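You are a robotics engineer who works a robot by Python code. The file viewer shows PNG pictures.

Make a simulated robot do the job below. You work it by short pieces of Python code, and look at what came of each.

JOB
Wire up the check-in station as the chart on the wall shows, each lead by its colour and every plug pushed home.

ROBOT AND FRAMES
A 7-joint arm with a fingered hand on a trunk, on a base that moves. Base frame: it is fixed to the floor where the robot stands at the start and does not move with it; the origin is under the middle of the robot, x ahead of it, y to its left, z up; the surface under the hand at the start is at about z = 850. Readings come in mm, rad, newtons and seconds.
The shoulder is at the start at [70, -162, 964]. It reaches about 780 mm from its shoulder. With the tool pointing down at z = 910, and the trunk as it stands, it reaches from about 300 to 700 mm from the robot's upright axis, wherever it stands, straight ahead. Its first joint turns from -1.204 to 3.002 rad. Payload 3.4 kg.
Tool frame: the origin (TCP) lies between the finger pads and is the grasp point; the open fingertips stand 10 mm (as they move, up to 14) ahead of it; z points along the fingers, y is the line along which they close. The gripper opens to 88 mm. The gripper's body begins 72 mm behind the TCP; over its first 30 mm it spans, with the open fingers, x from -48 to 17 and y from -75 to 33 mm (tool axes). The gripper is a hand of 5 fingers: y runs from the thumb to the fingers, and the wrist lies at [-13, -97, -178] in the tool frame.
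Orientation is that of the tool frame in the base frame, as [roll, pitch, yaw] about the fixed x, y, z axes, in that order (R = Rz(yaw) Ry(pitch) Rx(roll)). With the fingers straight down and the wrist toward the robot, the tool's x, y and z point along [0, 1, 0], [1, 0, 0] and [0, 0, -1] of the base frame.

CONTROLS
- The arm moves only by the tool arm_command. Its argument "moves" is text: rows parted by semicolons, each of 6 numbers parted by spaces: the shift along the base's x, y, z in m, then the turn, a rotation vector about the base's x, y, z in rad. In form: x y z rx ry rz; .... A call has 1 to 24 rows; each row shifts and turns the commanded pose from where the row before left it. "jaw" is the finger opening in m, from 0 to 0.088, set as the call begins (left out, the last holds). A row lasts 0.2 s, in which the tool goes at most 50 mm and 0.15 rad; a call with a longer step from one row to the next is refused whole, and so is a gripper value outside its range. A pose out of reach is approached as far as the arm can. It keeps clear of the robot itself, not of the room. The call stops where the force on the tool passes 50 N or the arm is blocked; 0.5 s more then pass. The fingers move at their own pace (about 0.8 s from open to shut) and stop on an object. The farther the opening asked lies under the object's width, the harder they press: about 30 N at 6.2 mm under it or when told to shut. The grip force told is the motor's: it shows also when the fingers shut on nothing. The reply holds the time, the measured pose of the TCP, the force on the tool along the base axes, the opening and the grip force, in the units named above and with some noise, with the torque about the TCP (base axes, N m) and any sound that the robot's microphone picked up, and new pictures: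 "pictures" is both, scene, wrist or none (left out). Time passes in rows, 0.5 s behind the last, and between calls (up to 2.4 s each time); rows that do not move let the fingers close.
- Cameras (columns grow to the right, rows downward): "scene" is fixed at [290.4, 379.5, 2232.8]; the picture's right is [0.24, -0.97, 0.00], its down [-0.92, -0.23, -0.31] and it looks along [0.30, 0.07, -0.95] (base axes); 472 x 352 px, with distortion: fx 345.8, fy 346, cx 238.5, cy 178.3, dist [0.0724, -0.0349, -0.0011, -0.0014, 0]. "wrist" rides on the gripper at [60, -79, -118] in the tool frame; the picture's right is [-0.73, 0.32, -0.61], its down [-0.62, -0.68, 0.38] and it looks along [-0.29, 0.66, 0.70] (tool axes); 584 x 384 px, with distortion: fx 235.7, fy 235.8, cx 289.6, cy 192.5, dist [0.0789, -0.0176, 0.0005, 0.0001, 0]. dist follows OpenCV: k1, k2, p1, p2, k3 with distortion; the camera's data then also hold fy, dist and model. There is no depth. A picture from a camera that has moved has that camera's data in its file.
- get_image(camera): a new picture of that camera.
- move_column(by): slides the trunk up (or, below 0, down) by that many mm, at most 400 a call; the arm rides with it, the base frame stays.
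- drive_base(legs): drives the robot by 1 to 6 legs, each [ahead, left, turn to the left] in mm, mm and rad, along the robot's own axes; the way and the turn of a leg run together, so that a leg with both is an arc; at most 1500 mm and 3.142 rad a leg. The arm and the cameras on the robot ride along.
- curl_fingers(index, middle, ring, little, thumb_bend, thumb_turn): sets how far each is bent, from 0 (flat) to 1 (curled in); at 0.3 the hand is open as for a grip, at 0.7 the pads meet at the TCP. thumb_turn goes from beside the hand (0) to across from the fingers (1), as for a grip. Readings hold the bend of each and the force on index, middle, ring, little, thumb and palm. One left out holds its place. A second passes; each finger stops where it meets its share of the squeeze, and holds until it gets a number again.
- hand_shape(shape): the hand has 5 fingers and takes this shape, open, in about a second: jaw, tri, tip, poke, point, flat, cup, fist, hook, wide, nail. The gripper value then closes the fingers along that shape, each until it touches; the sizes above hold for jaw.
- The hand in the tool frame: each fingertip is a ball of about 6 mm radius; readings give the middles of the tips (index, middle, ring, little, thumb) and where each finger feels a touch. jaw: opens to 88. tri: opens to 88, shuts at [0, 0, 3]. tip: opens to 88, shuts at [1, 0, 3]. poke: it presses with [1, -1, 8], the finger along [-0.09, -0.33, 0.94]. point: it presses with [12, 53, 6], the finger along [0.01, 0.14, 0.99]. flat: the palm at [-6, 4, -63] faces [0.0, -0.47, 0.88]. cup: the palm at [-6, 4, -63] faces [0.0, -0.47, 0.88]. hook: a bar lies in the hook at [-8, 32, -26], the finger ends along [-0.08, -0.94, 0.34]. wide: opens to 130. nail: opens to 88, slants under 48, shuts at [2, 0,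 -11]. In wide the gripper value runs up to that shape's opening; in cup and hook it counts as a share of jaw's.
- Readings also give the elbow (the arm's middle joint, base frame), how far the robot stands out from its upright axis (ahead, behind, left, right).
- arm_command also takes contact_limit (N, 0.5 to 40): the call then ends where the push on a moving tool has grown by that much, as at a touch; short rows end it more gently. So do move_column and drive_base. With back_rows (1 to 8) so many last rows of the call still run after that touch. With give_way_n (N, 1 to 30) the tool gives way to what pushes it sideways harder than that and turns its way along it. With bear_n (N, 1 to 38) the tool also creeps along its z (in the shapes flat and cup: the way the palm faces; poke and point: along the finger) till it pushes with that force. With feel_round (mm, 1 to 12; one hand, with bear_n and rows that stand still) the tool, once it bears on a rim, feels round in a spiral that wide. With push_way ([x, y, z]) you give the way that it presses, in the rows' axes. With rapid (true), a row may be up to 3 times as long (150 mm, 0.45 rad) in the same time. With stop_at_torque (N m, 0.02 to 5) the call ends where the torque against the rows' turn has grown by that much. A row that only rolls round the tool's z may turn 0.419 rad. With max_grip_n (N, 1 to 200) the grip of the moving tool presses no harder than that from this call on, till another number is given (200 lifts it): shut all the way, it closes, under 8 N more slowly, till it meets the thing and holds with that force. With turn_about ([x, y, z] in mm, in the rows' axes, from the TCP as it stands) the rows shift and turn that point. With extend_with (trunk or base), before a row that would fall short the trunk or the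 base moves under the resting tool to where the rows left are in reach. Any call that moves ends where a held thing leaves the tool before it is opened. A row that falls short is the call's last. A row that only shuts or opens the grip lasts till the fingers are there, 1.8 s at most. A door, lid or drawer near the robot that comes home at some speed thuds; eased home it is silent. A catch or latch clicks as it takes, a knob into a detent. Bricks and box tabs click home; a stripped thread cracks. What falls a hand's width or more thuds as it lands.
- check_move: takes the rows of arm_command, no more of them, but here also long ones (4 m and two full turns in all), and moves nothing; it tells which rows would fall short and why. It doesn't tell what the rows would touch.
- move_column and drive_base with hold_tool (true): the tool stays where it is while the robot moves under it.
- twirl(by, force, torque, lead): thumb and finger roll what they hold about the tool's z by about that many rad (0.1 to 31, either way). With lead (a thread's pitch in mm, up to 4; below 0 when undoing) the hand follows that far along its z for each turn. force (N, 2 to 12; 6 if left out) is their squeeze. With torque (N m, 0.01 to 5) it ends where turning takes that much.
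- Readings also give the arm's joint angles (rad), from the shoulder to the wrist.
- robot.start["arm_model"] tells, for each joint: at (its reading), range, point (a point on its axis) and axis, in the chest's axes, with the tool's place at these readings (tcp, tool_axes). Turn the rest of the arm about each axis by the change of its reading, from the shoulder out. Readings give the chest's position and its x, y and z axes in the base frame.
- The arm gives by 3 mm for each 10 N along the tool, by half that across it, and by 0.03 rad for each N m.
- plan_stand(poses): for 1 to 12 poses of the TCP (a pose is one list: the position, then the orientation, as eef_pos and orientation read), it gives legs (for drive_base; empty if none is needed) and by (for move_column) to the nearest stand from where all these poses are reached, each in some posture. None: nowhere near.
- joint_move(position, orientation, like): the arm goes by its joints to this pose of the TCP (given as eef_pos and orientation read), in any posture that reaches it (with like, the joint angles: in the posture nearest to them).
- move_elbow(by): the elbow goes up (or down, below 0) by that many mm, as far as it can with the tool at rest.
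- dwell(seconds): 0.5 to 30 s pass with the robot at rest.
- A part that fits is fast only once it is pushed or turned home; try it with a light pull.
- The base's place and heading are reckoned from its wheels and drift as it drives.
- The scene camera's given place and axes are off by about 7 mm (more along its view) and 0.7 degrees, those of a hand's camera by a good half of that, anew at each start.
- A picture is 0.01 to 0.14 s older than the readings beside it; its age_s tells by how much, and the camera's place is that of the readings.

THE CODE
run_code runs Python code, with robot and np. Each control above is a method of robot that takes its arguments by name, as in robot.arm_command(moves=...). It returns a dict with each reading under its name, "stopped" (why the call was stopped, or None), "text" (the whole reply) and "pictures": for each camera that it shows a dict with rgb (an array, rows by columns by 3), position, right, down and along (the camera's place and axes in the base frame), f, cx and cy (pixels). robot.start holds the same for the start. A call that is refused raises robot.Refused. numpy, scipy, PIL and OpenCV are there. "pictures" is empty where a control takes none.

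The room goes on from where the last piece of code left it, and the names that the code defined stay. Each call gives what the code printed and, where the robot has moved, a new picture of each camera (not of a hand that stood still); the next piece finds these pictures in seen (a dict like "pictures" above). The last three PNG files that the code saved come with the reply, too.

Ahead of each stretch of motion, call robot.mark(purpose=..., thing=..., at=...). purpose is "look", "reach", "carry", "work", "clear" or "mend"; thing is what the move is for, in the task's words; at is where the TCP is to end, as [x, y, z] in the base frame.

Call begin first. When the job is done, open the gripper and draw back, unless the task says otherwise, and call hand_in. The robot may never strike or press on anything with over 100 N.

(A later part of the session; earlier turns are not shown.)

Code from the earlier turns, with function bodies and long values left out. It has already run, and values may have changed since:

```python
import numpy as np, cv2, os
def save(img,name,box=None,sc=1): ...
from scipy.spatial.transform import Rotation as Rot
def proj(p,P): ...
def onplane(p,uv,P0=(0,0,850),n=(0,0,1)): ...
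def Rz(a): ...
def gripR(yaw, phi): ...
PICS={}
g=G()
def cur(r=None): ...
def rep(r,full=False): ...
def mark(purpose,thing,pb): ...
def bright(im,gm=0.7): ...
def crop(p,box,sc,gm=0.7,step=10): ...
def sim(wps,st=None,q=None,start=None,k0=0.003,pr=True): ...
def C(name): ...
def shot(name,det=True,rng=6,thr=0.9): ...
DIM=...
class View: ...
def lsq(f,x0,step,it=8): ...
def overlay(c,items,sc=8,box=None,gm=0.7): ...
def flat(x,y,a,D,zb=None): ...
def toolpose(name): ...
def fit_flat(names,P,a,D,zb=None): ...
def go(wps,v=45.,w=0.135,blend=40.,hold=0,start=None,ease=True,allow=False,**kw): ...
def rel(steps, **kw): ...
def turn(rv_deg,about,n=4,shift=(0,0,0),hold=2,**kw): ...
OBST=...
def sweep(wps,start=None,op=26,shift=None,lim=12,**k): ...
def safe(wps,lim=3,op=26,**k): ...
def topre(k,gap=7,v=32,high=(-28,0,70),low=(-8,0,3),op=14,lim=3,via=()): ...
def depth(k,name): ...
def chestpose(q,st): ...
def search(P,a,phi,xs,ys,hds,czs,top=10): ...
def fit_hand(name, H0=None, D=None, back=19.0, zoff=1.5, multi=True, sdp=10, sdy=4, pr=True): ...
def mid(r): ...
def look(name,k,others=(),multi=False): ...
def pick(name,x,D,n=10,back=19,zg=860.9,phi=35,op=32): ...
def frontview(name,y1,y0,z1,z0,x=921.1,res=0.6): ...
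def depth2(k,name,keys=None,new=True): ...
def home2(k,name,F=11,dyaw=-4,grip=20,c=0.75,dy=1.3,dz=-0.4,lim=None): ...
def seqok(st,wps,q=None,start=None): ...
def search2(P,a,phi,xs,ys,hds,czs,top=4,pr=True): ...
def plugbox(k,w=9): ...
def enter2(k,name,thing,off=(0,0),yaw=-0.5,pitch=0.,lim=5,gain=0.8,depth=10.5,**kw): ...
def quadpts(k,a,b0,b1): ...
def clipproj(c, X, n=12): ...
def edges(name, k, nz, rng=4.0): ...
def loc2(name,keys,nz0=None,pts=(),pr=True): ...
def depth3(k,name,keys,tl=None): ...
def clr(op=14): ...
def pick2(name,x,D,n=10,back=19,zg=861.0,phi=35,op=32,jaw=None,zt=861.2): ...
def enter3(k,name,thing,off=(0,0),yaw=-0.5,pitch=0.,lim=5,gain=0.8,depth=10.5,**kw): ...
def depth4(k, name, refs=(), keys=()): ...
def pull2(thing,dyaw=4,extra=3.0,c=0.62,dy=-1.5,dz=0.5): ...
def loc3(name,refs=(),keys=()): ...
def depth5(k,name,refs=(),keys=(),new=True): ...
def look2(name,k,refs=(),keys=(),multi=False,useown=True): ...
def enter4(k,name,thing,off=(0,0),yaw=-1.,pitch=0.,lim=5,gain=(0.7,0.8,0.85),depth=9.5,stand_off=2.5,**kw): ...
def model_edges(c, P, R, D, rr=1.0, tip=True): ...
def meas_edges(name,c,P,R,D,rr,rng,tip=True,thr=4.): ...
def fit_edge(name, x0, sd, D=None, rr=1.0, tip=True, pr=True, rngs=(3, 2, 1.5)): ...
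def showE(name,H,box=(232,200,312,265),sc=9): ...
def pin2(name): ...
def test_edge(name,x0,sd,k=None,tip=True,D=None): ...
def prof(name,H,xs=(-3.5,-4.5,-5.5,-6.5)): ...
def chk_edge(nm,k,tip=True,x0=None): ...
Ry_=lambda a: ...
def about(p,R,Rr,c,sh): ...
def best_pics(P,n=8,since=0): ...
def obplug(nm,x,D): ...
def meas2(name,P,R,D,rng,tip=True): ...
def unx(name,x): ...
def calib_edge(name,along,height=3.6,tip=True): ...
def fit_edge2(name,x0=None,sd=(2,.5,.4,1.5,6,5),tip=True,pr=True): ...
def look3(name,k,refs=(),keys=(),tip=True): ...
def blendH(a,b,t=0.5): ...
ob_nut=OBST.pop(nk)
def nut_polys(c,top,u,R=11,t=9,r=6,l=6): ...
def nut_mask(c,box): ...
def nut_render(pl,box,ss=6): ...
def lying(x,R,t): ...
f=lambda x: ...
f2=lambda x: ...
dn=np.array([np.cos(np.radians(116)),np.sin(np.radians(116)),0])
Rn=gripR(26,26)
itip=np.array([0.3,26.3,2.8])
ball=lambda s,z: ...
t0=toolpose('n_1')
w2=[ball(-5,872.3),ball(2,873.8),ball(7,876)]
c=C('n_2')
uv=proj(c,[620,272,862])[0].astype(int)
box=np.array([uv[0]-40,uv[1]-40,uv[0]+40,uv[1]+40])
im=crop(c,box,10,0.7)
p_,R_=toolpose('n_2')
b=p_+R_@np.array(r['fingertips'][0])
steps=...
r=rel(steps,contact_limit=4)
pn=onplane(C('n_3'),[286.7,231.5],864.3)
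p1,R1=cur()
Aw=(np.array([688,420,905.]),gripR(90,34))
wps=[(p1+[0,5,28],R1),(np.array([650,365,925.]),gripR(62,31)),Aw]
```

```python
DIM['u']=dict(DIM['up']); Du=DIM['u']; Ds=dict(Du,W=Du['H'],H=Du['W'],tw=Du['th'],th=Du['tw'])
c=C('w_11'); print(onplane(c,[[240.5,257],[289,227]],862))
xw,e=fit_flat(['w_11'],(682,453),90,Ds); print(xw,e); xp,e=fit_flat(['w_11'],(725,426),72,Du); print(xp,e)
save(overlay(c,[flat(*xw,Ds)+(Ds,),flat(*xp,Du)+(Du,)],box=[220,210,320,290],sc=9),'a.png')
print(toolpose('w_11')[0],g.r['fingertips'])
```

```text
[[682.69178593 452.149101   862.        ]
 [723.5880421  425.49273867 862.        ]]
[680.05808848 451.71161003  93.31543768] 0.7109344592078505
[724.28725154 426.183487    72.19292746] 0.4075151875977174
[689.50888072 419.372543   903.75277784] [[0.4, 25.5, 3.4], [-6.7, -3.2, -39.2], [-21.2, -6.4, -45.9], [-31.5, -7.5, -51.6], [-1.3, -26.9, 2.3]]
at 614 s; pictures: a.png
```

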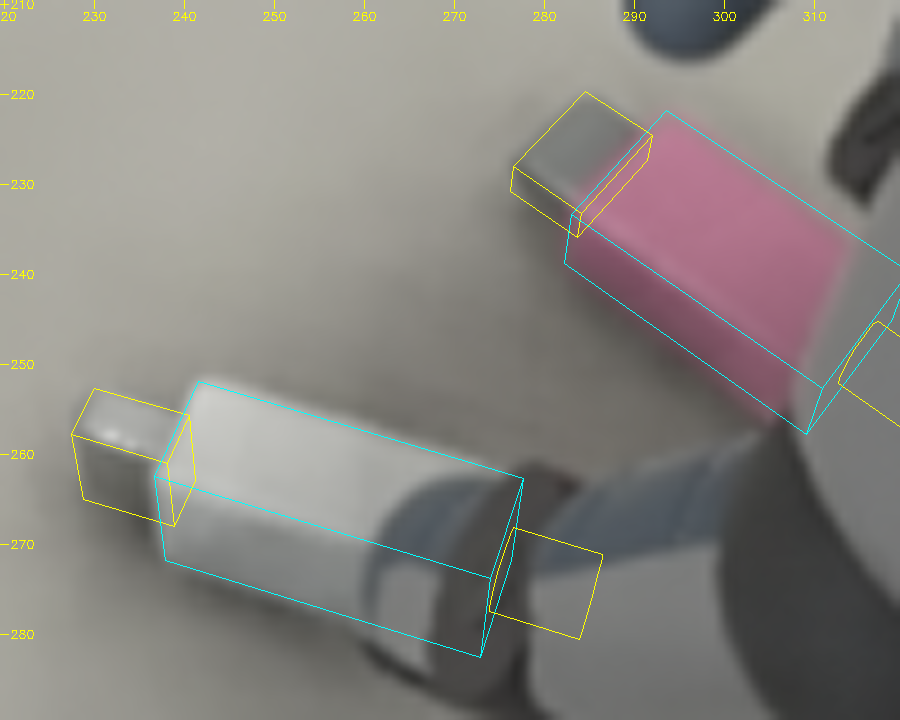

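```python
Rw=gripR(93,34); ttip=np.array([-0.5,-20.0,2.4]); dw=np.array([np.cos(np.radians(3.3)),np.sin(np.radians(3.3)),0]); fw=np.array([-dw[1],dw[0],0])
cen=np.array([xw[0],xw[1],0])-fw*13
th=lambda s,z:(cen+dw*s+[0,0,z]-Rw@ttip,Rw)
obplug('PR',xp,Du); t0=toolpose('w_11')
wps=[th(-15,885),th(-15,868.0)]; w2=[th(-10,868.3),th(-4,869.8),th(1,871)]
sweep(wps+w2,op=26,start=t0,blend=3)
mark('mend','white lead: tip the second plug flat',w2[-1][0])
r=go(wps,v=16,blend=6,start=t0,jaw=0.026)
r=rel([dw*3,dw*2.5+[0,0,.3],dw*2.5+[0,0,.7],dw*2.5+[0,0,.7],dw*2.5+[0,0,.7],dw*2+[0,0,.5],dw*1+[0,0,.5],np.zeros(3)],contact_limit=4)
shot('w_12',det=False)
save(cv2.resize(bright(PICS['w_12']['rgb'],0.8)[170:300,220:380],None,fx=7,fy=7,interpolation=cv2.INTER_CUBIC),'a.png')
```

```text
clearance: {'PR': (10, 0, [695.0, 439.0, 872.0])}
t 615.2 tcp [686.8 440.1 870.8] yaw/tilt/roll [92.9, 34.4, 0.2] F [-0.3  0.2 -0.4] w 25.1 gf 0.0 q [ 1.45  1.97 -2.22  1.91 -0.18  0.03  2.31] stop: None
     joints allow a turn about the tool's z of: [2.269, -1.222]
     stops so far: 1, the hardest at 54 N
t 617.0 tcp [701.3 440.3 873.6] yaw/tilt/roll [92.9, 34.3, 0.2] F [ 0.3  0.1 -0.2] w 25.1 gf 0.0 q [ 1.42  1.93 -2.18  1.87 -0.15  0.05  2.33] stop: None
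     joints allow a turn about the tool's z of: [2.094, -1.222]
     stops so far: 1, the hardest at 54 N
    [0.0, 0.0, 0.0, 0.1, 0.1, 0.0] [-0.4, 18.8, 2.8] [-0.3, -19.2, 3.2]
at 617 s; pictures: scene, wrist, a.png
```

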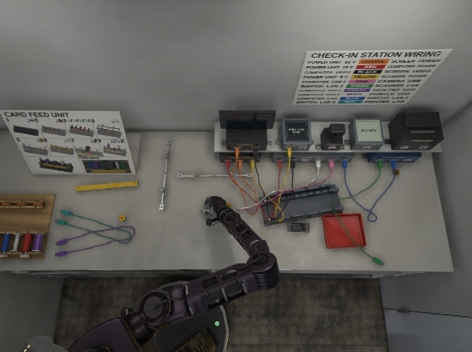

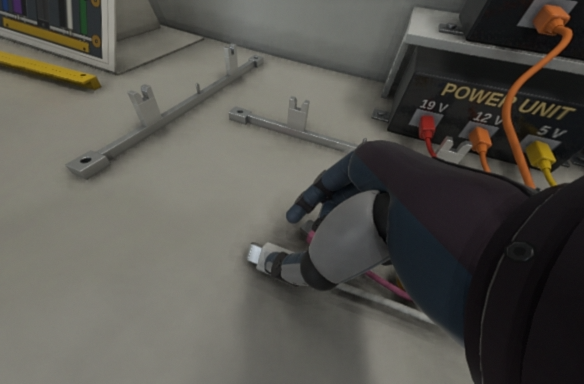

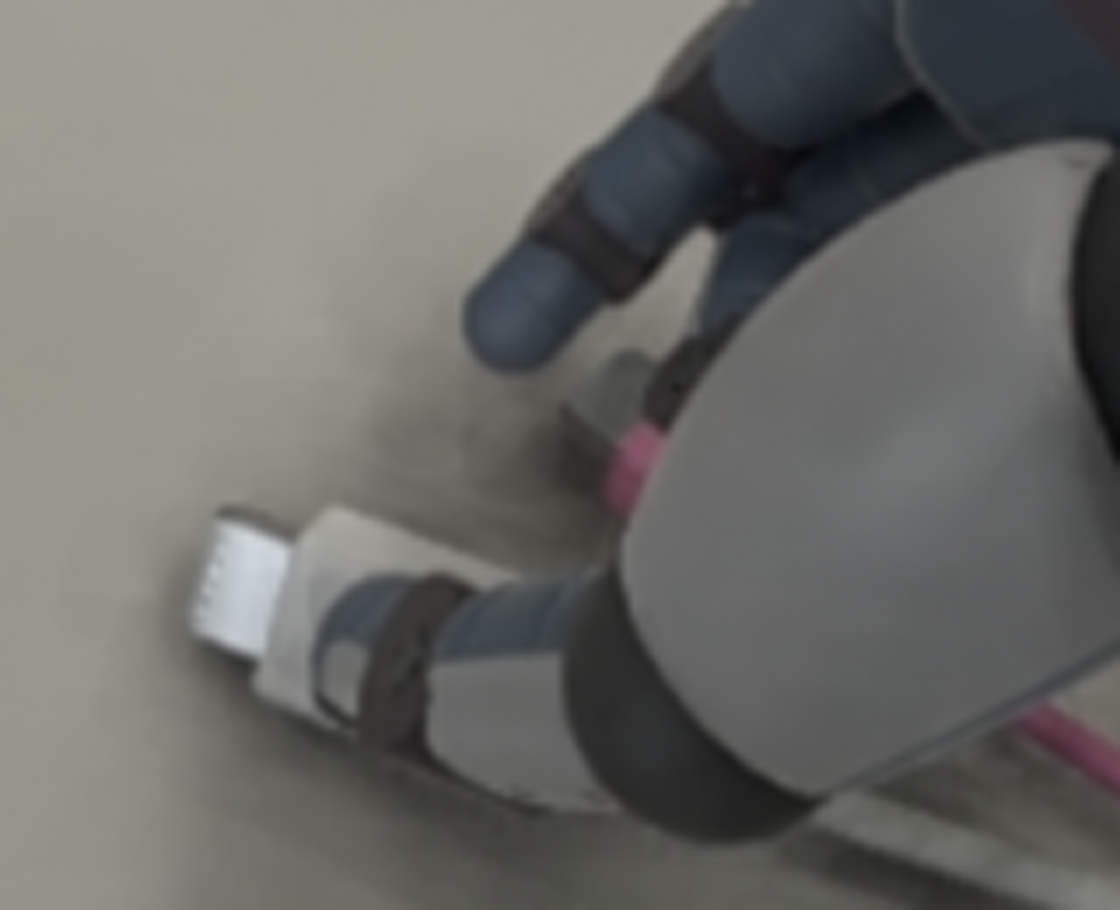

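```python
shot('w_13',det=False); c=C('w_13')
def leaning(x,D):
    # rolled about its lower right long edge; x: front x,y of that edge, heading, lean from flat
    R=Rz(np.radians(x[2]))@Rot.from_euler('x',x[3],degrees=True).as_matrix(); return np.array([x[0],x[1],850.6])+R@np.array([0,D['W']/2,D['H']/2]),R
def leaning2(x,D):
    # pivot is the left lower edge of the plug as it will lie
    R=Rz(np.radians(x[2]))@Rot.from_euler('x',-x[3],degrees=True).as_matrix(); return np.array([x[0],x[1],850.6])+R@np.array([0,-D['W']/2,D['H']/2]),R
for l0 in (20,45,65):
    x=np.array([686,452,93,l0],float)
    for i in range(3):
        v=View(c,*leaning2(x,Du),Du,r=PICS['w_13']['r']); x,e=lsq(lambda x,rb:rb(v.res(*leaning2(x,Du),Du)),x,[.3,.3,1,1])
    print(x.round(1),round(e,3))
    if l0==45: xk=x
p_,R_=toolpose('w_13'); print('thumb',p_+R_@np.array(g.r['fingertips'][4]),g.r.get('touch'))
save(np.hstack([overlay(c,[leaning2(xk,Du)+(Du,)],sc=8),crop(c,[235,225,315,289],8,0.9)]),'a.png')
```

```text
[681.9 452.7  98.5 -20.2] 0.879
[687.2 452.1  93.4  55.5] 0.767
[690.1 452.1  94.4  79.4] 0.892
thumb [682.15852275 440.41330188 870.62886805] None
at 617 s; pictures: a.png
```

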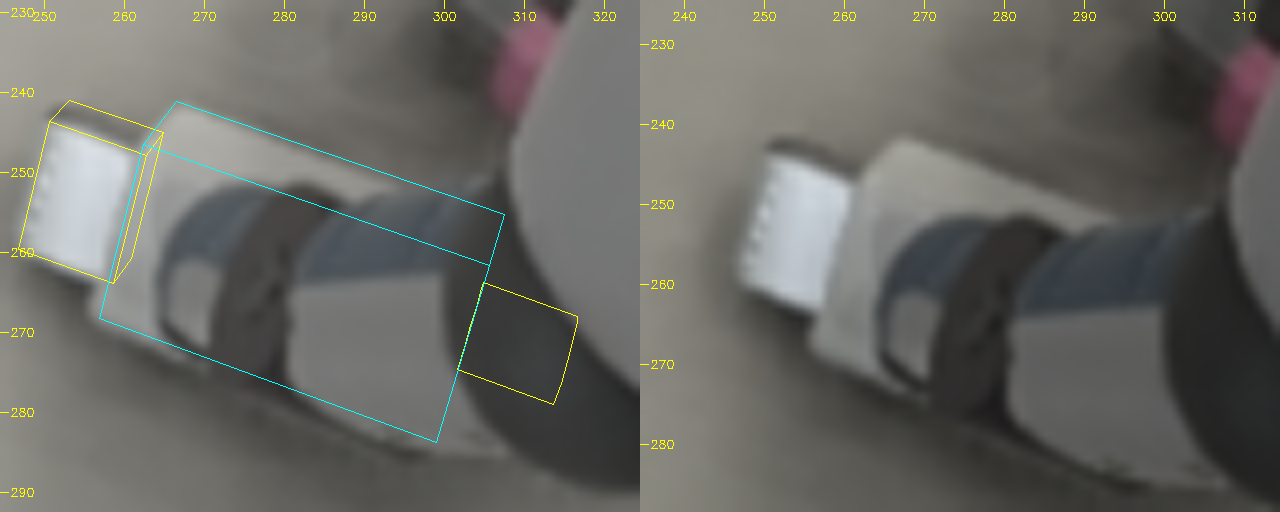

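```python
r=rel([dw*2.5,dw*2.5,dw*2.5+[0,0,-.3],dw*2+[0,0,-.7],dw*1+[0,0,-.8],np.zeros(3)],contact_limit=3)
shot('w_14',det=False); c=C('w_14')
for l0 in (3,25):
    x=np.array([687,452,93,l0],float)
    for i in range(3):
        v=View(c,*leaning2(x,Du),Du,r=PICS['w_14']['r']); x,e=lsq(lambda x,rb:rb(v.res(*leaning2(x,Du),Du)),x,[.3,.3,1,1])
    print(x.round(1),round(e,3))
p_,R_=toolpose('w_14'); print('thumb',p_+R_@np.array(g.r['fingertips'][4]),g.r.get('touch'))
save(np.hstack([overlay(c,[leaning2(x,Du)+(Du,)],sc=8),crop(c,[235,225,315,289],8,0.9)]),'a.png')
```

```text
t 618.5 tcp [712.1 440.5 872.8] yaw/tilt/roll [92.9, 34.3, 0.2] F [ 0.7 -0.1  1. ] w 25.1 gf 0.2 q [ 1.42  1.9  -2.17  1.83 -0.14  0.06  2.33] stop: None
     touch: [-, -, -, -, [-4.8, -21.3, 10.0]]
     joints allow a turn about the tool's z of: [1.92, -1.222]
     stops so far: 1, the hardest at 54 N
    [0.0, 0.0, 0.0, 0.0, 0.4, 0.1] [-0.4, 18.8, 2.8] [-0.3, -19.2, 3.2]
[688.1 449.4  89.1   1.6] 1.15
[691.1 449.3  87.2  35.4] 1.18
thumb [693.10692089 440.91907054 869.49595821] [None, None, None, None, [-4.8, -21.3, 10.0]]
at 619 s; pictures: scene, wrist, a.png
```

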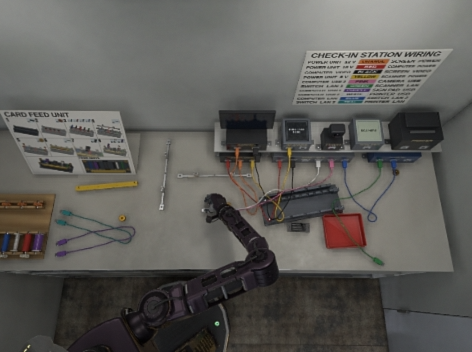

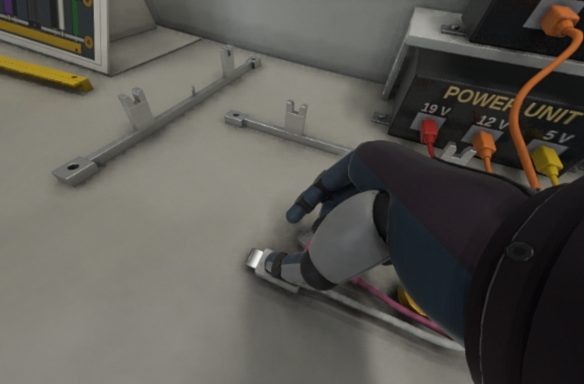

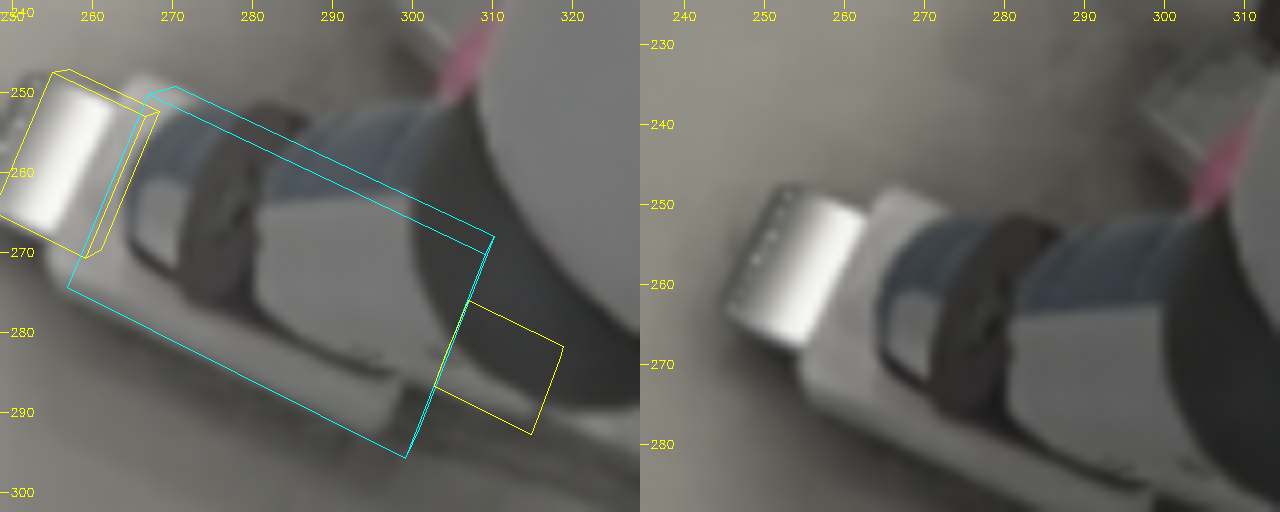

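```python
mark('reach','white lead: second plug',[696,434,861])
r=rel([[0,0,3],[-3,-1,2.5],[-6,-3,0.5],[-6,-3,0],[-1.5,-1,0],[0,0,0]])
shot('w_15',det=False); c=C('w_15')
for l0 in (0,25):
    x=np.array([688,452,90,l0],float)
    for i in range(3):
        v=View(c,*leaning2(x,Du),Du,r=PICS['w_15']['r']); x,e=lsq(lambda x,rb:rb(v.res(*leaning2(x,Du),Du)),x,[.3,.3,1,1])
    print(x.round(1),round(e,3))
xw,e=fit_flat(['w_15'],(696,452),90,Du); print(xw,e)
save(np.hstack([overlay(c,[flat(*xw,Du)+(Du,)],sc=8),crop(c,[235,205,315,269],8,0.9)]),'a.png')
```

```text
t 619.8 tcp [694.7 433.5 878.6] yaw/tilt/roll [92.9, 34.3, 0.2] F [-0.5  0.1  0.6] w 25.3 gf 0.0 q [ 1.39  1.96 -2.15  1.88 -0.15  0.07  2.31] stop: None
     joints allow a turn about the tool's z of: [2.793, -1.222]
     stops so far: 1, the hardest at 54 N
    [0.1, 0.0, 0.0, 0.0, 0.0, 0.0] [-0.4, 18.8, 2.8] [0.7, -19.4, 2.5]
[684.3 455.3  93.3 -62.3] 0.624
[689.6 441.3  66.8  19.1] 0.588
[699.41510437 445.83158311  70.38899104] 0.5903294875687681
at 620 s; pictures: scene, wrist, a.png
```

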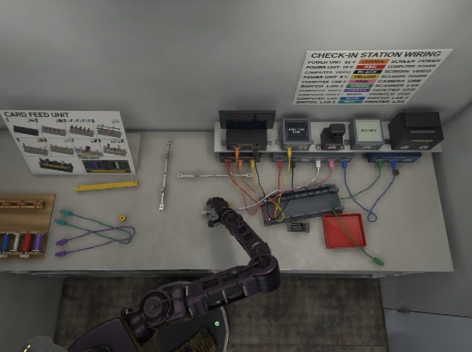

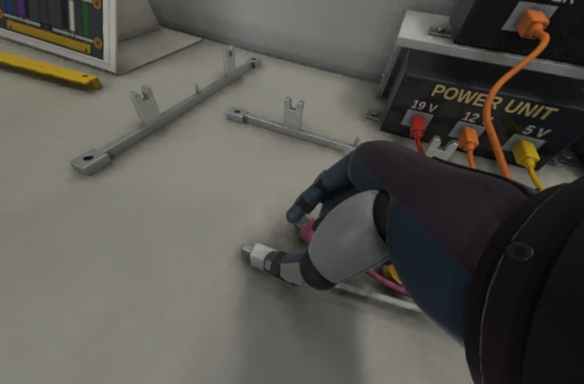

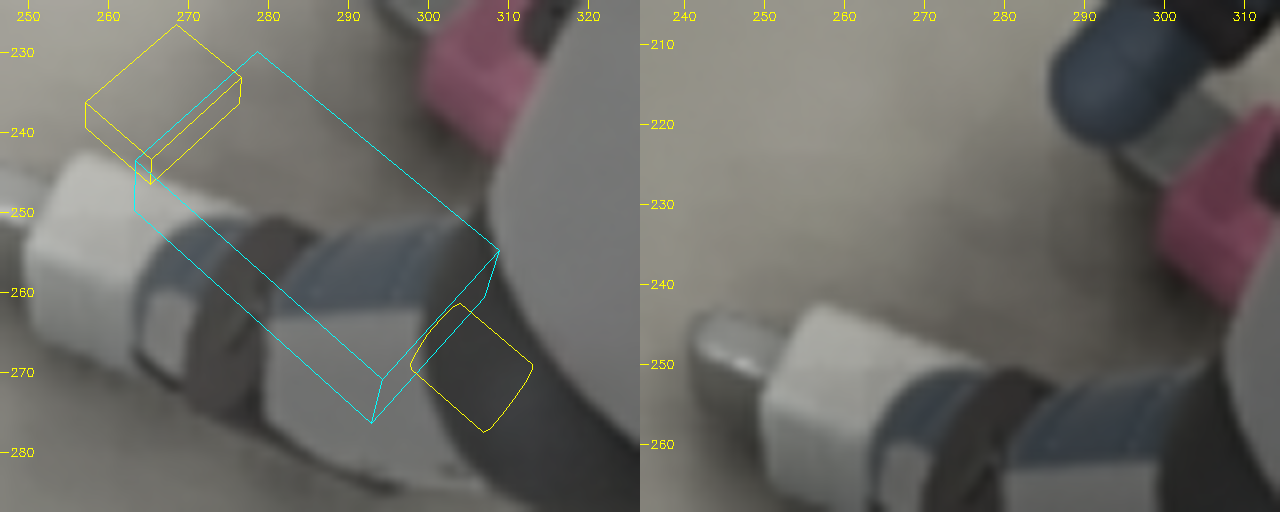

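```python
xs_,e=fit_flat(['w_15'],(682,452),93,Ds); print(xs_,e)
cen=np.array([xs_[0],xs_[1],0])-fw*15; itip=np.array([-0.4,18.8,2.8]); ix=lambda s,z:(cen+dw*s+[0,0,z]-Rw@itip,Rw)
t0=toolpose('w_15'); wps=[ix(21,875.5),ix(14.5,868.3),ix(9,868.3),ix(4,869.3),ix(-1.5,870.5)]
mark('mend','white lead: tip the second plug flat',wps[-1][0])
r=go(wps,v=4,blend=2,start=t0,hold=1,ease=False,contact_limit=4)
shot('w_16',det=False); c=C('w_16')
xw,e=fit_flat(['w_16'],(669,452),93,Du); print(xw,e)
save(np.hstack([overlay(c,[flat(*xw,Du)+(Du,)],sc=8),crop(c,[235,205,315,269],8,0.9)]),'a.png')
```

```text
[682.30620031 451.78274697  93.83934008] 0.6121100288130678
t 622.2 tcp [662.8 434.  873.9] yaw/tilt/roll [92.8, 33.6, 0.2] F [-0.1  0.5 -0.9] w 25.3 gf 0.1 q [ 1.43  2.04 -2.22  1.98 -0.17  0.02  2.26] stop: None
     joints allow a turn about the tool's z of: [2.443, -1.396]
     stops so far: 1, the hardest at 54 N
[675.22563917 452.69415736  94.04235045] 0.7348058637443048
at 622 s; pictures: scene, wrist, a.png
```

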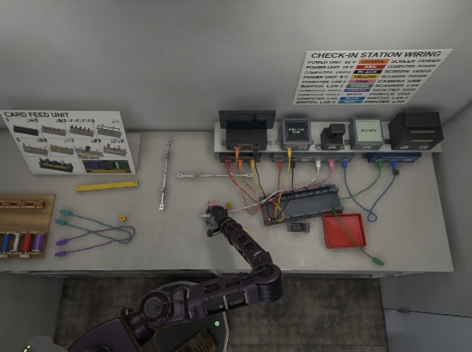

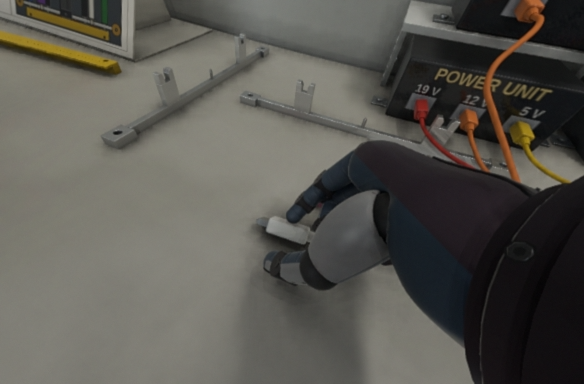

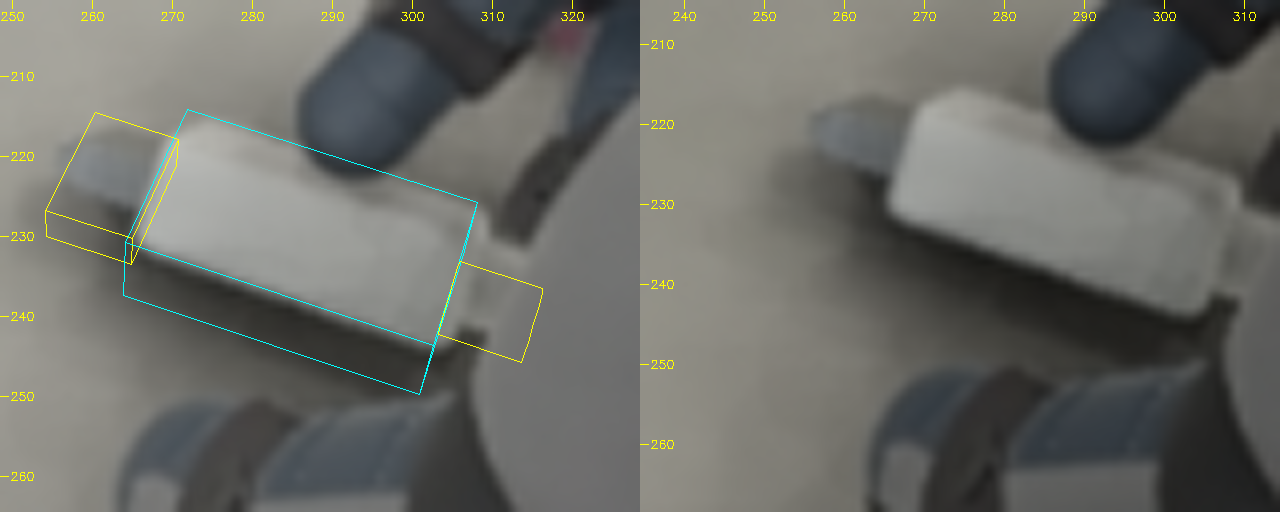

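```python
def lean_fit(nm,x0):
    c=C(nm); x=np.array(x0,float)
    for i in range(3):
        v=View(c,*leaning(x,Du),Du,r=PICS[nm]['r']); x,e=lsq(lambda x,rb:rb(v.res(*leaning(x,Du),Du)),x,[.3,.3,1,1])
    print(nm,x.round(1),round(e,3)); return x
xa=lean_fit('w_16',[678,452,94,47])
rep(robot.dwell(seconds=6)); shot('w_17',det=False); xb=lean_fit('w_17',xa)
save(np.hstack([overlay(C('w_16'),[leaning(xa,Du)+(Du,)],sc=8),overlay(C('w_17'),[leaning(xb,Du)+(Du,)],sc=8)]),'a.png')
```

```text
w_16 [679.  451.9  93.4  41.1] 0.772
t 628.2 tcp [663.1 434.2 873.9] yaw/tilt/roll [92.8, 33.7, 0.2] F [ 0.7 -0.2  0.4] w 25.3 gf 0.2 q [ 1.42  2.04 -2.22  1.98 -0.17  0.02  2.26] stop: None
     mean force: [-0.02, -0.02, 0.03]
     stops so far: 1, the hardest at 54 N
w_17 [678.9 451.9  93.5  42. ] 0.775
at 628 s; pictures: scene, wrist, a.png
```

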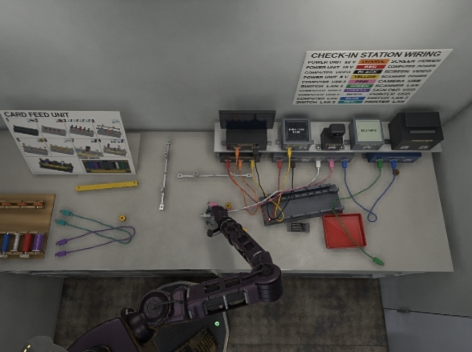

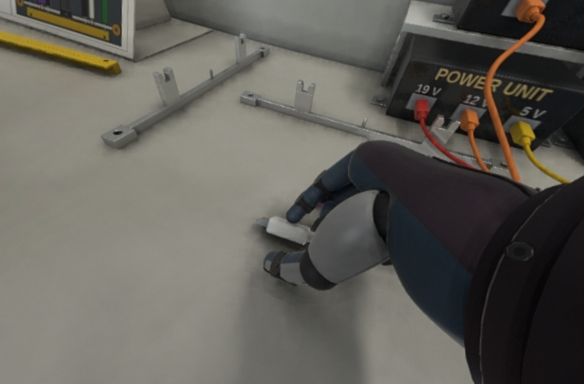

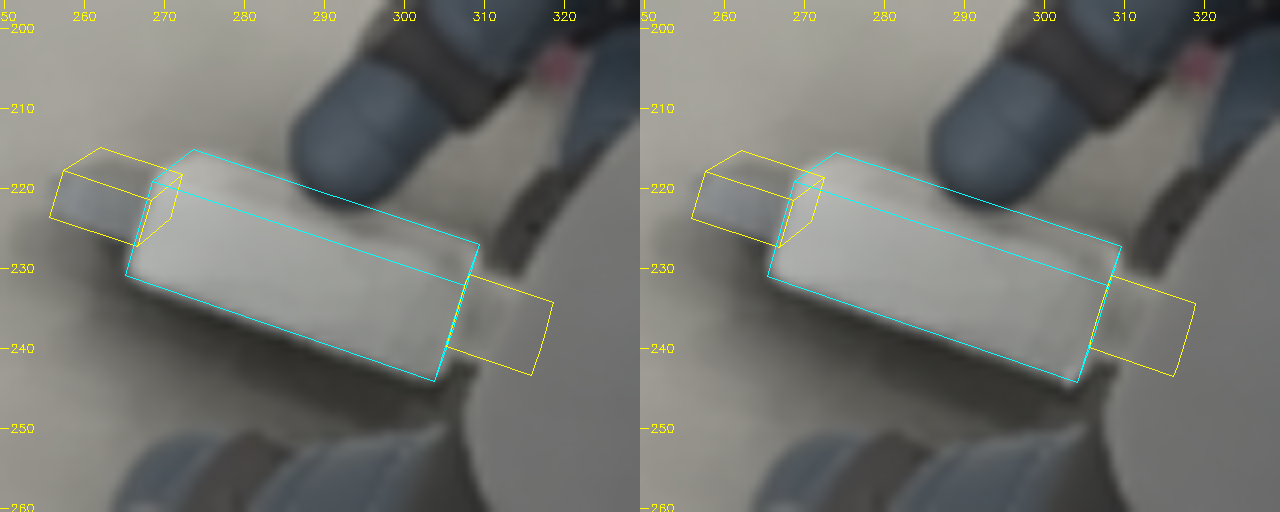

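```python
r=rel([-dw*2.5,-dw*2.5+[0,0,-.4],-dw*2+[0,0,-.8],-dw*1+[0,0,-.8],[0,0,-.5],np.zeros(3)],contact_limit=3)
shot('w_18',det=False); xa=lean_fit('w_18',[679,452,94,8]); p_,R_=toolpose('w_18'); print('index',p_+R_@np.array(g.r['fingertips'][0]),g.r.get('touch'))
save(overlay(C('w_18'),[leaning(xa,Du)+(Du,)],sc=8),'a.png')
```

```text
t 629.7 tcp [656.5 434.4 872.5] yaw/tilt/roll [92.8, 33.7, 0.2] F [-0.3 -0.1  0.3] w 25.3 gf 0.1 q [ 1.44  2.06 -2.24  2.   -0.18  0.01  2.25] stop: None
     touch: [[-4.4, 20.2, 8.9], -, -, -, -]
     joints allow a turn about the tool's z of: [2.443, -1.396]
     stops so far: 1, the hardest at 54 N
    [0.9, 0.1, 0.0, 0.1, 0.0, 0.0] [-0.4, 18.8, 2.8] [0.7, -19.4, 2.5]
w_18 [667.6 448.5  83.   57.1] 0.987
index [674.87377461 435.85591443 868.95745311] [[-4.4, 20.2, 8.9], None, None, None, None]
at 630 s; pictures: scene, wrist, a.png
```

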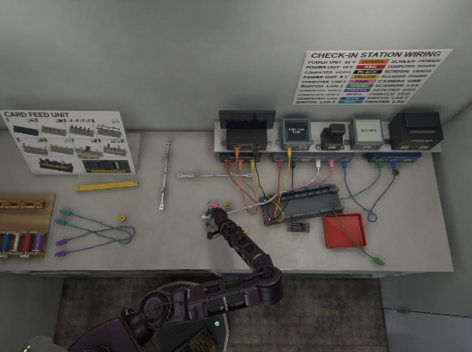

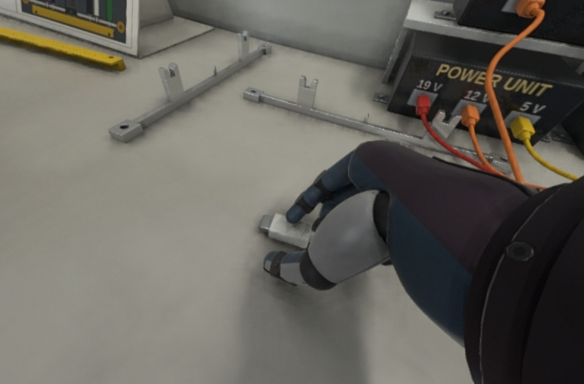

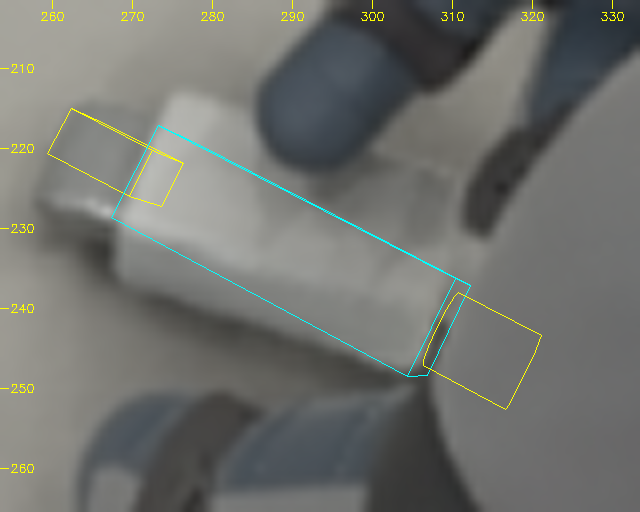

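```python
xw0,e=fit_flat(['w_18'],(670.5,452),93,Du); print(xw0,e)
r=rel([[0,0,2.2],dw*2+[0,0,1],dw*2,np.zeros(3)])
shot('w_19',det=False); xw,e=fit_flat(['w_19'],xw0[:2],xw0[2],Du); print(xw,e)
save(np.hstack([overlay(C('w_18'),[flat(*xw0,Du)+(Du,)],sc=8),overlay(C('w_19'),[flat(*xw,Du)+(Du,)],sc=8)]),'a.png')
```

```text
[668.37988226 450.39095848  96.21549715] 0.9675413644505992
t 630.5 tcp [658.7 433.2 873.2] yaw/tilt/roll [92.8, 33.7, 0.2] F [-0.2 -0.8 -0.3] w 25.3 gf 0.1 q [ 1.42  2.05 -2.22  2.   -0.17  0.02  2.25] stop: None
     joints allow a turn about the tool's z of: [2.443, -1.396]
     stops so far: 1, the hardest at 54 N
    [0.0, 0.0, 0.1, 0.0, 0.1, 0.0] [-0.4, 18.8, 2.8] [0.7, -19.4, 2.5]
[671.10359436 450.8449135   96.94143859] 0.8732507388840733
at 631 s; pictures: scene, wrist, a.png
```

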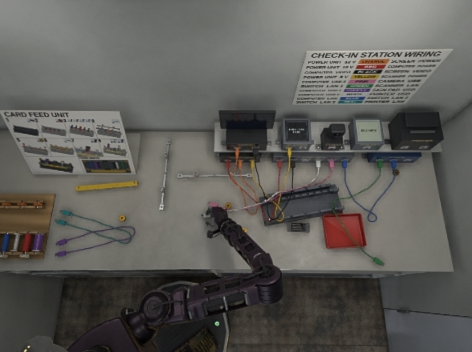

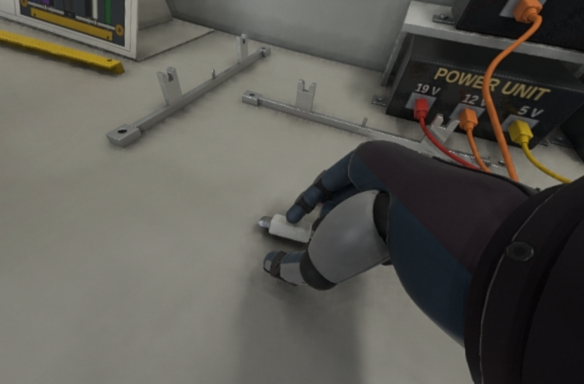

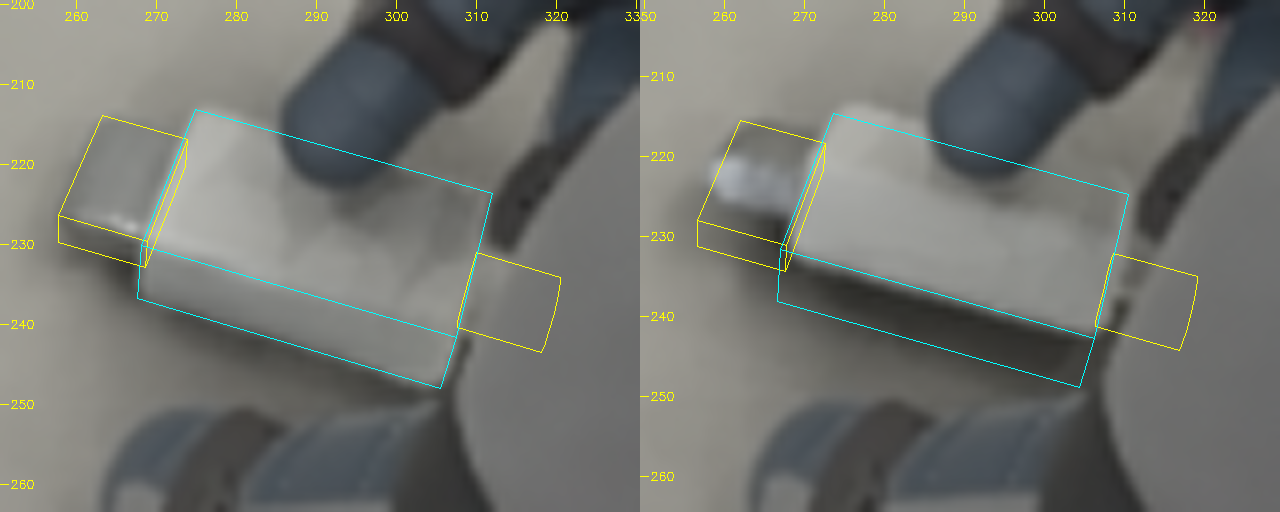

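```python
mark('reach','white lead: second plug, held flat',[669,433,861])
r=rel([dw*3.3+[0,0,-.5],dw*3.3+[0,0,-.5],dw*3.0+[0,0,-.3],[0,0,-.6],np.zeros(3)],jaw=0.002)
shot('w_20',det=False); xw,e=fit_flat(['w_20'],xw0[:2],xw0[2],Du); print(xw,e)
p_,R_=toolpose('w_20'); print('index',p_+R_@np.array(g.r['fingertips'][0]),'thumb',p_+R_@np.array(g.r['fingertips'][4]))
save(np.hstack([overlay(C('w_20'),[flat(*xw,Du)+(Du,)],sc=8,box=[235,205,315,269]),crop(C('w_20'),[235,205,315,269],8,0.9)]),'a.png')
```

```text
t 632.0 tcp [669.4 435.  872.6] yaw/tilt/roll [92.8, 33.6, 0.2] F [-0.7  0.9 -0.4] w 3.2 gf 0.1 q [ 1.43  2.02 -2.22  1.96 -0.15  0.02  2.26] stop: None
     joints allow a turn about the tool's z of: [2.443, -1.396]
     stops so far: 1, the hardest at 54 N
    [0.0, 0.0, 0.0, 0.0, 0.1, 0.0] [2.4, 2.2, 2.2] [0.1, -6.3, 2.3]
[672.1284342  451.08855634  98.98653099] 0.644547053006453
index [671.89571079 438.32188113 871.53283257] thumb [663.49831594 436.03306069 870.19303381]
at 632 s; pictures: scene, wrist, a.png
```

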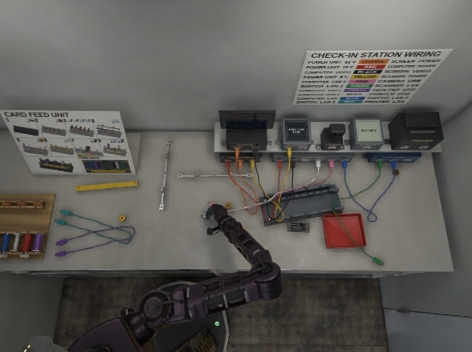

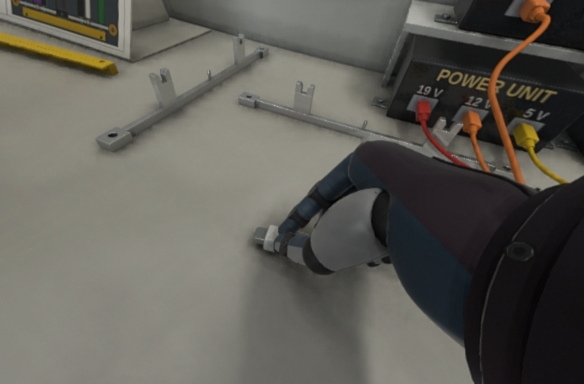

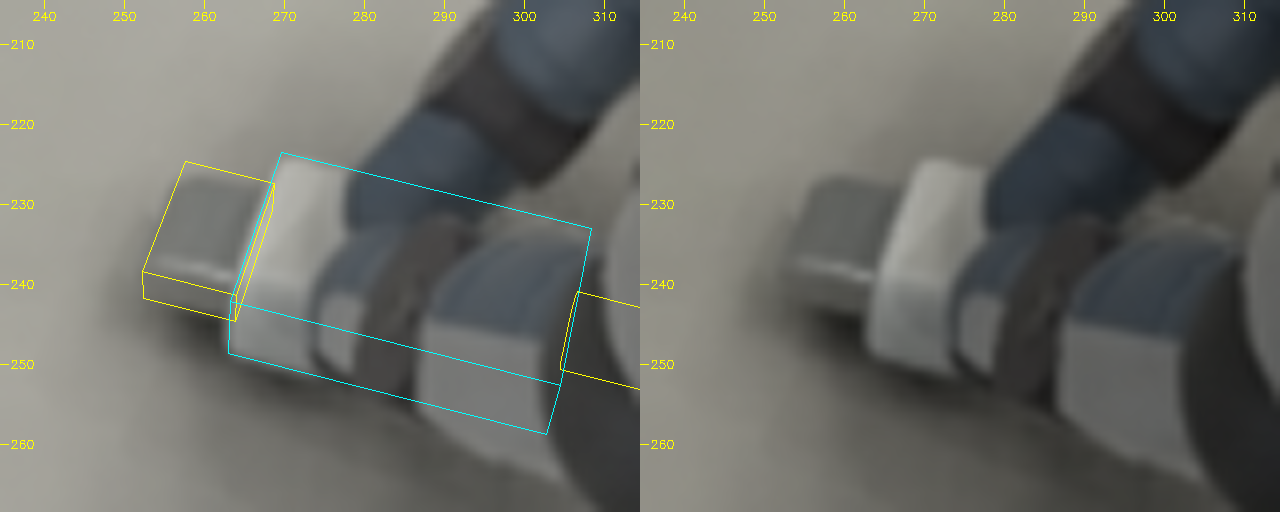

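```python
r=rel([dw*0.8+[0,0,-1.4],dw*0.5+[0,0,-1.4],np.zeros(3),np.zeros(3)],contact_limit=4)
shot('w_21',det=False); xw,e=fit_flat(['w_21'],xw[:2],xw[2],Du); print(xw,e)
p_,R_=toolpose('w_21'); print('index',p_+R_@np.array(g.r['fingertips'][0]),'thumb',p_+R_@np.array(g.r['fingertips'][4]))
for i in (0,4):
    if g.r.get('touch') and g.r['touch'][i] is not None: print('touch',i,(p_+R_@np.array(g.r['touch'][i])).round(1))
save(np.hstack([overlay(C('w_21'),[flat(*xw,Du)+(Du,)],sc=8,box=[235,205,315,269]),crop(C('w_21'),[235,205,315,269],8,0.9)]),'a.png')
```

```text
t 633.0 tcp [669.6 434.9 872.2] yaw/tilt/roll [92.8, 33.6, 0.2] F [ 0.1 -0.  -0.5] w 2.1 gf 0.0 q [ 1.43  2.02 -2.22  1.96 -0.15  0.02  2.26] stop: stopped in row 1: the held thing left the tool; the commanded pose is now the measured one
     joints allow a turn about the tool's z of: [2.269, -1.396]
     stops so far: 1, the hardest at 54 N
     stopped in row 1: the held thing left the tool; the commanded pose is now the measured one
    [0.0, 0.0, 0.0, 0.0, 0.0, 0.0] [0.1, 7.0, 3.2] [-0.5, -8.0, 2.8]
[671.25300246 450.78379012  95.84856494] 0.7146357303587852
index [676.8913995  437.06614052 869.02169626] thumb [661.94786326 435.57970769 869.05693847]
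at 633 s; pictures: scene, wrist, a.png
```

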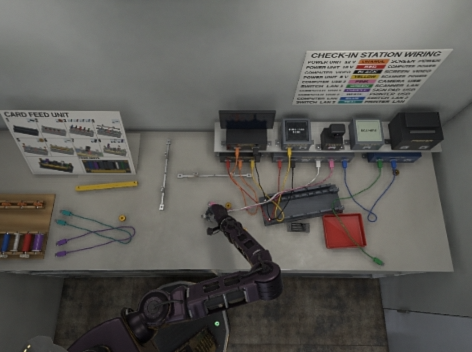

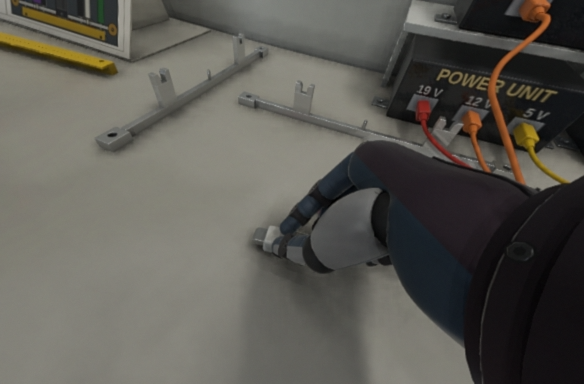

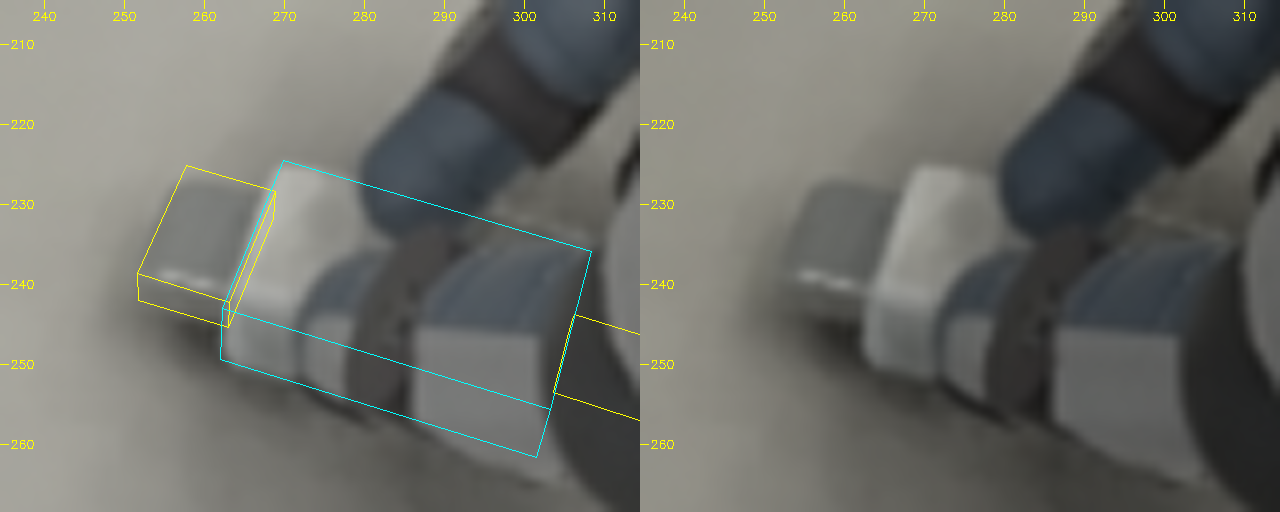

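```python
def st_(nm):
    global xw
    shot(nm,det=False); xw,e=fit_flat([nm],xw[:2],xw[2],Du); p_,R_=toolpose(nm); a=np.radians(xw[2]); d=np.array([np.cos(a),np.sin(a),0]); rr=np.array([d[1],-d[0],0]); o=np.array([xw[0],xw[1],0])
    f=lambda t:[round(float((p_+R_@np.array(t)-o)@rr),1),round(float((p_+R_@np.array(t)-o)@d),1),round(float((p_+R_@np.array(t))[2]),1)]
    print('  plug',xw.round(1),round(e,2),'index',f(g.r['fingertips'][0]),'thumb',f(g.r['fingertips'][4]),'touch',[f(t) for t in (g.r.get('touch') or []) if t is not None])
    save(np.hstack([overlay(C(nm),[flat(*xw,Du)+(Du,)],sc=8,box=[235,205,315,269]),crop(C(nm),[235,205,315,269],8,0.9)]),'a.png')
r=rel([dw*1.8+[0,0,.3],dw*1.9,np.zeros(3)]); st_('w_22')
```

```text
t 633.6 tcp [673.9 435.  872.4] yaw/tilt/roll [92.8, 33.7, 0.3] F [-0.  -0.5  0.1] w 2.1 gf 0.0 q [ 1.43  2.01 -2.21  1.95 -0.15  0.02  2.26] stop: None
     joints allow a turn about the tool's z of: [2.269, -1.396]
     stops so far: 1, the hardest at 54 N
    [0.0, 0.0, 0.1, 0.0, 0.3, 0.0] [0.1, 7.0, 3.2] [-0.5, -8.0, 2.8]
  plug [674.1 450.4  98.3] 0.68 index [4.4, -14.5, 869.1] thumb [-10.6, -13.8, 869.2] touch []
at 634 s; pictures: scene, wrist, a.png
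```

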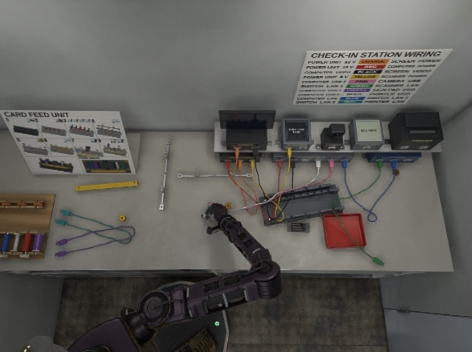

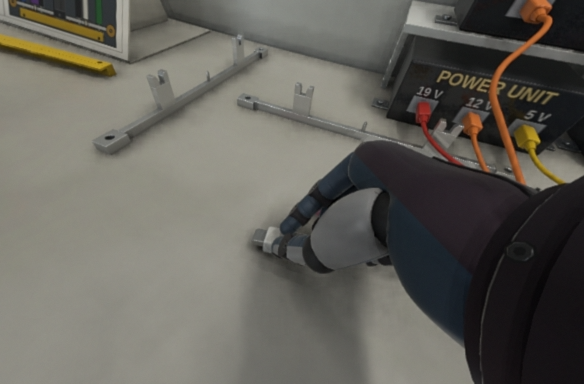

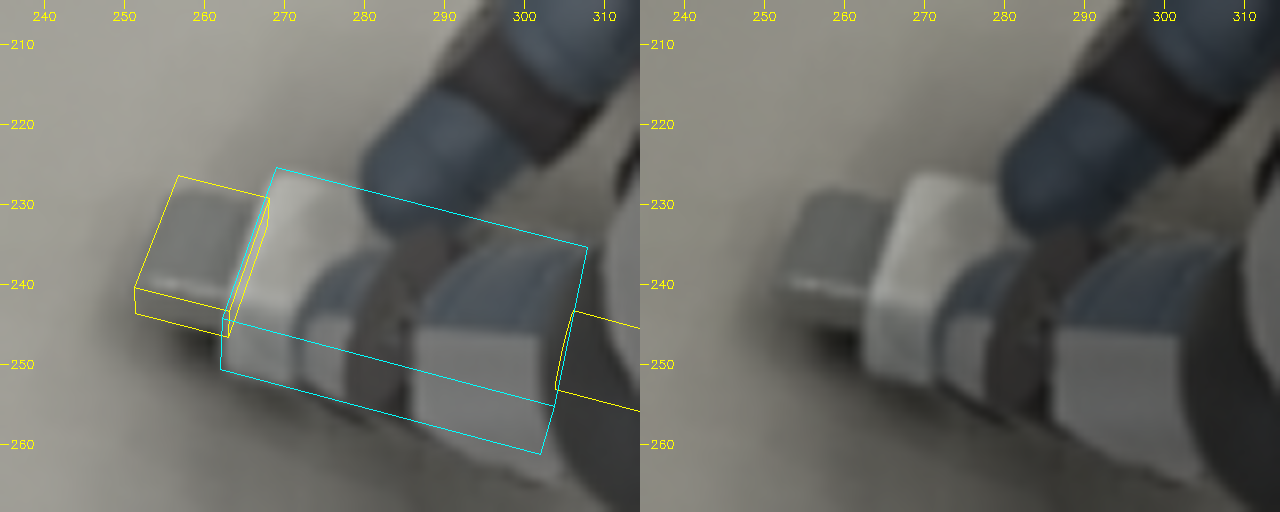

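```python
p_,R_=cur(); ci=p_+R_@np.array(g.r['fingertips'][0])
r=turn(-10*fw,ci,n=3,shift=(0,0,-0.4),hold=1,contact_limit=4); st_('w_23')
```

```text
t 634.8 tcp [672.8 434.9 869.8] yaw/tilt/roll [93.0, 33.5, -10.0] F [ 0.3 -0.7  0. ] w 2.1 gf 0.0 q [ 1.75  2.17 -2.42  1.96 -0.26  0.02  2.12] stop: None
     joints allow a turn about the tool's z of: [3.142, -1.396]
     stops so far: 1, the hardest at 54 N
    [0.0, 0.0, 0.1, 0.0, 0.0, 0.0] [0.1, 7.0, 3.2] [-0.5, -8.0, 2.8] M [-0.008  0.012 -0.01 ]
  plug [674.6 451.1 100.3] 0.69 index [2.4, -14.6, 868.7] thumb [-12.3, -13.4, 866.1] touch []
at 635 s; pictures: scene, wrist, a.png
```

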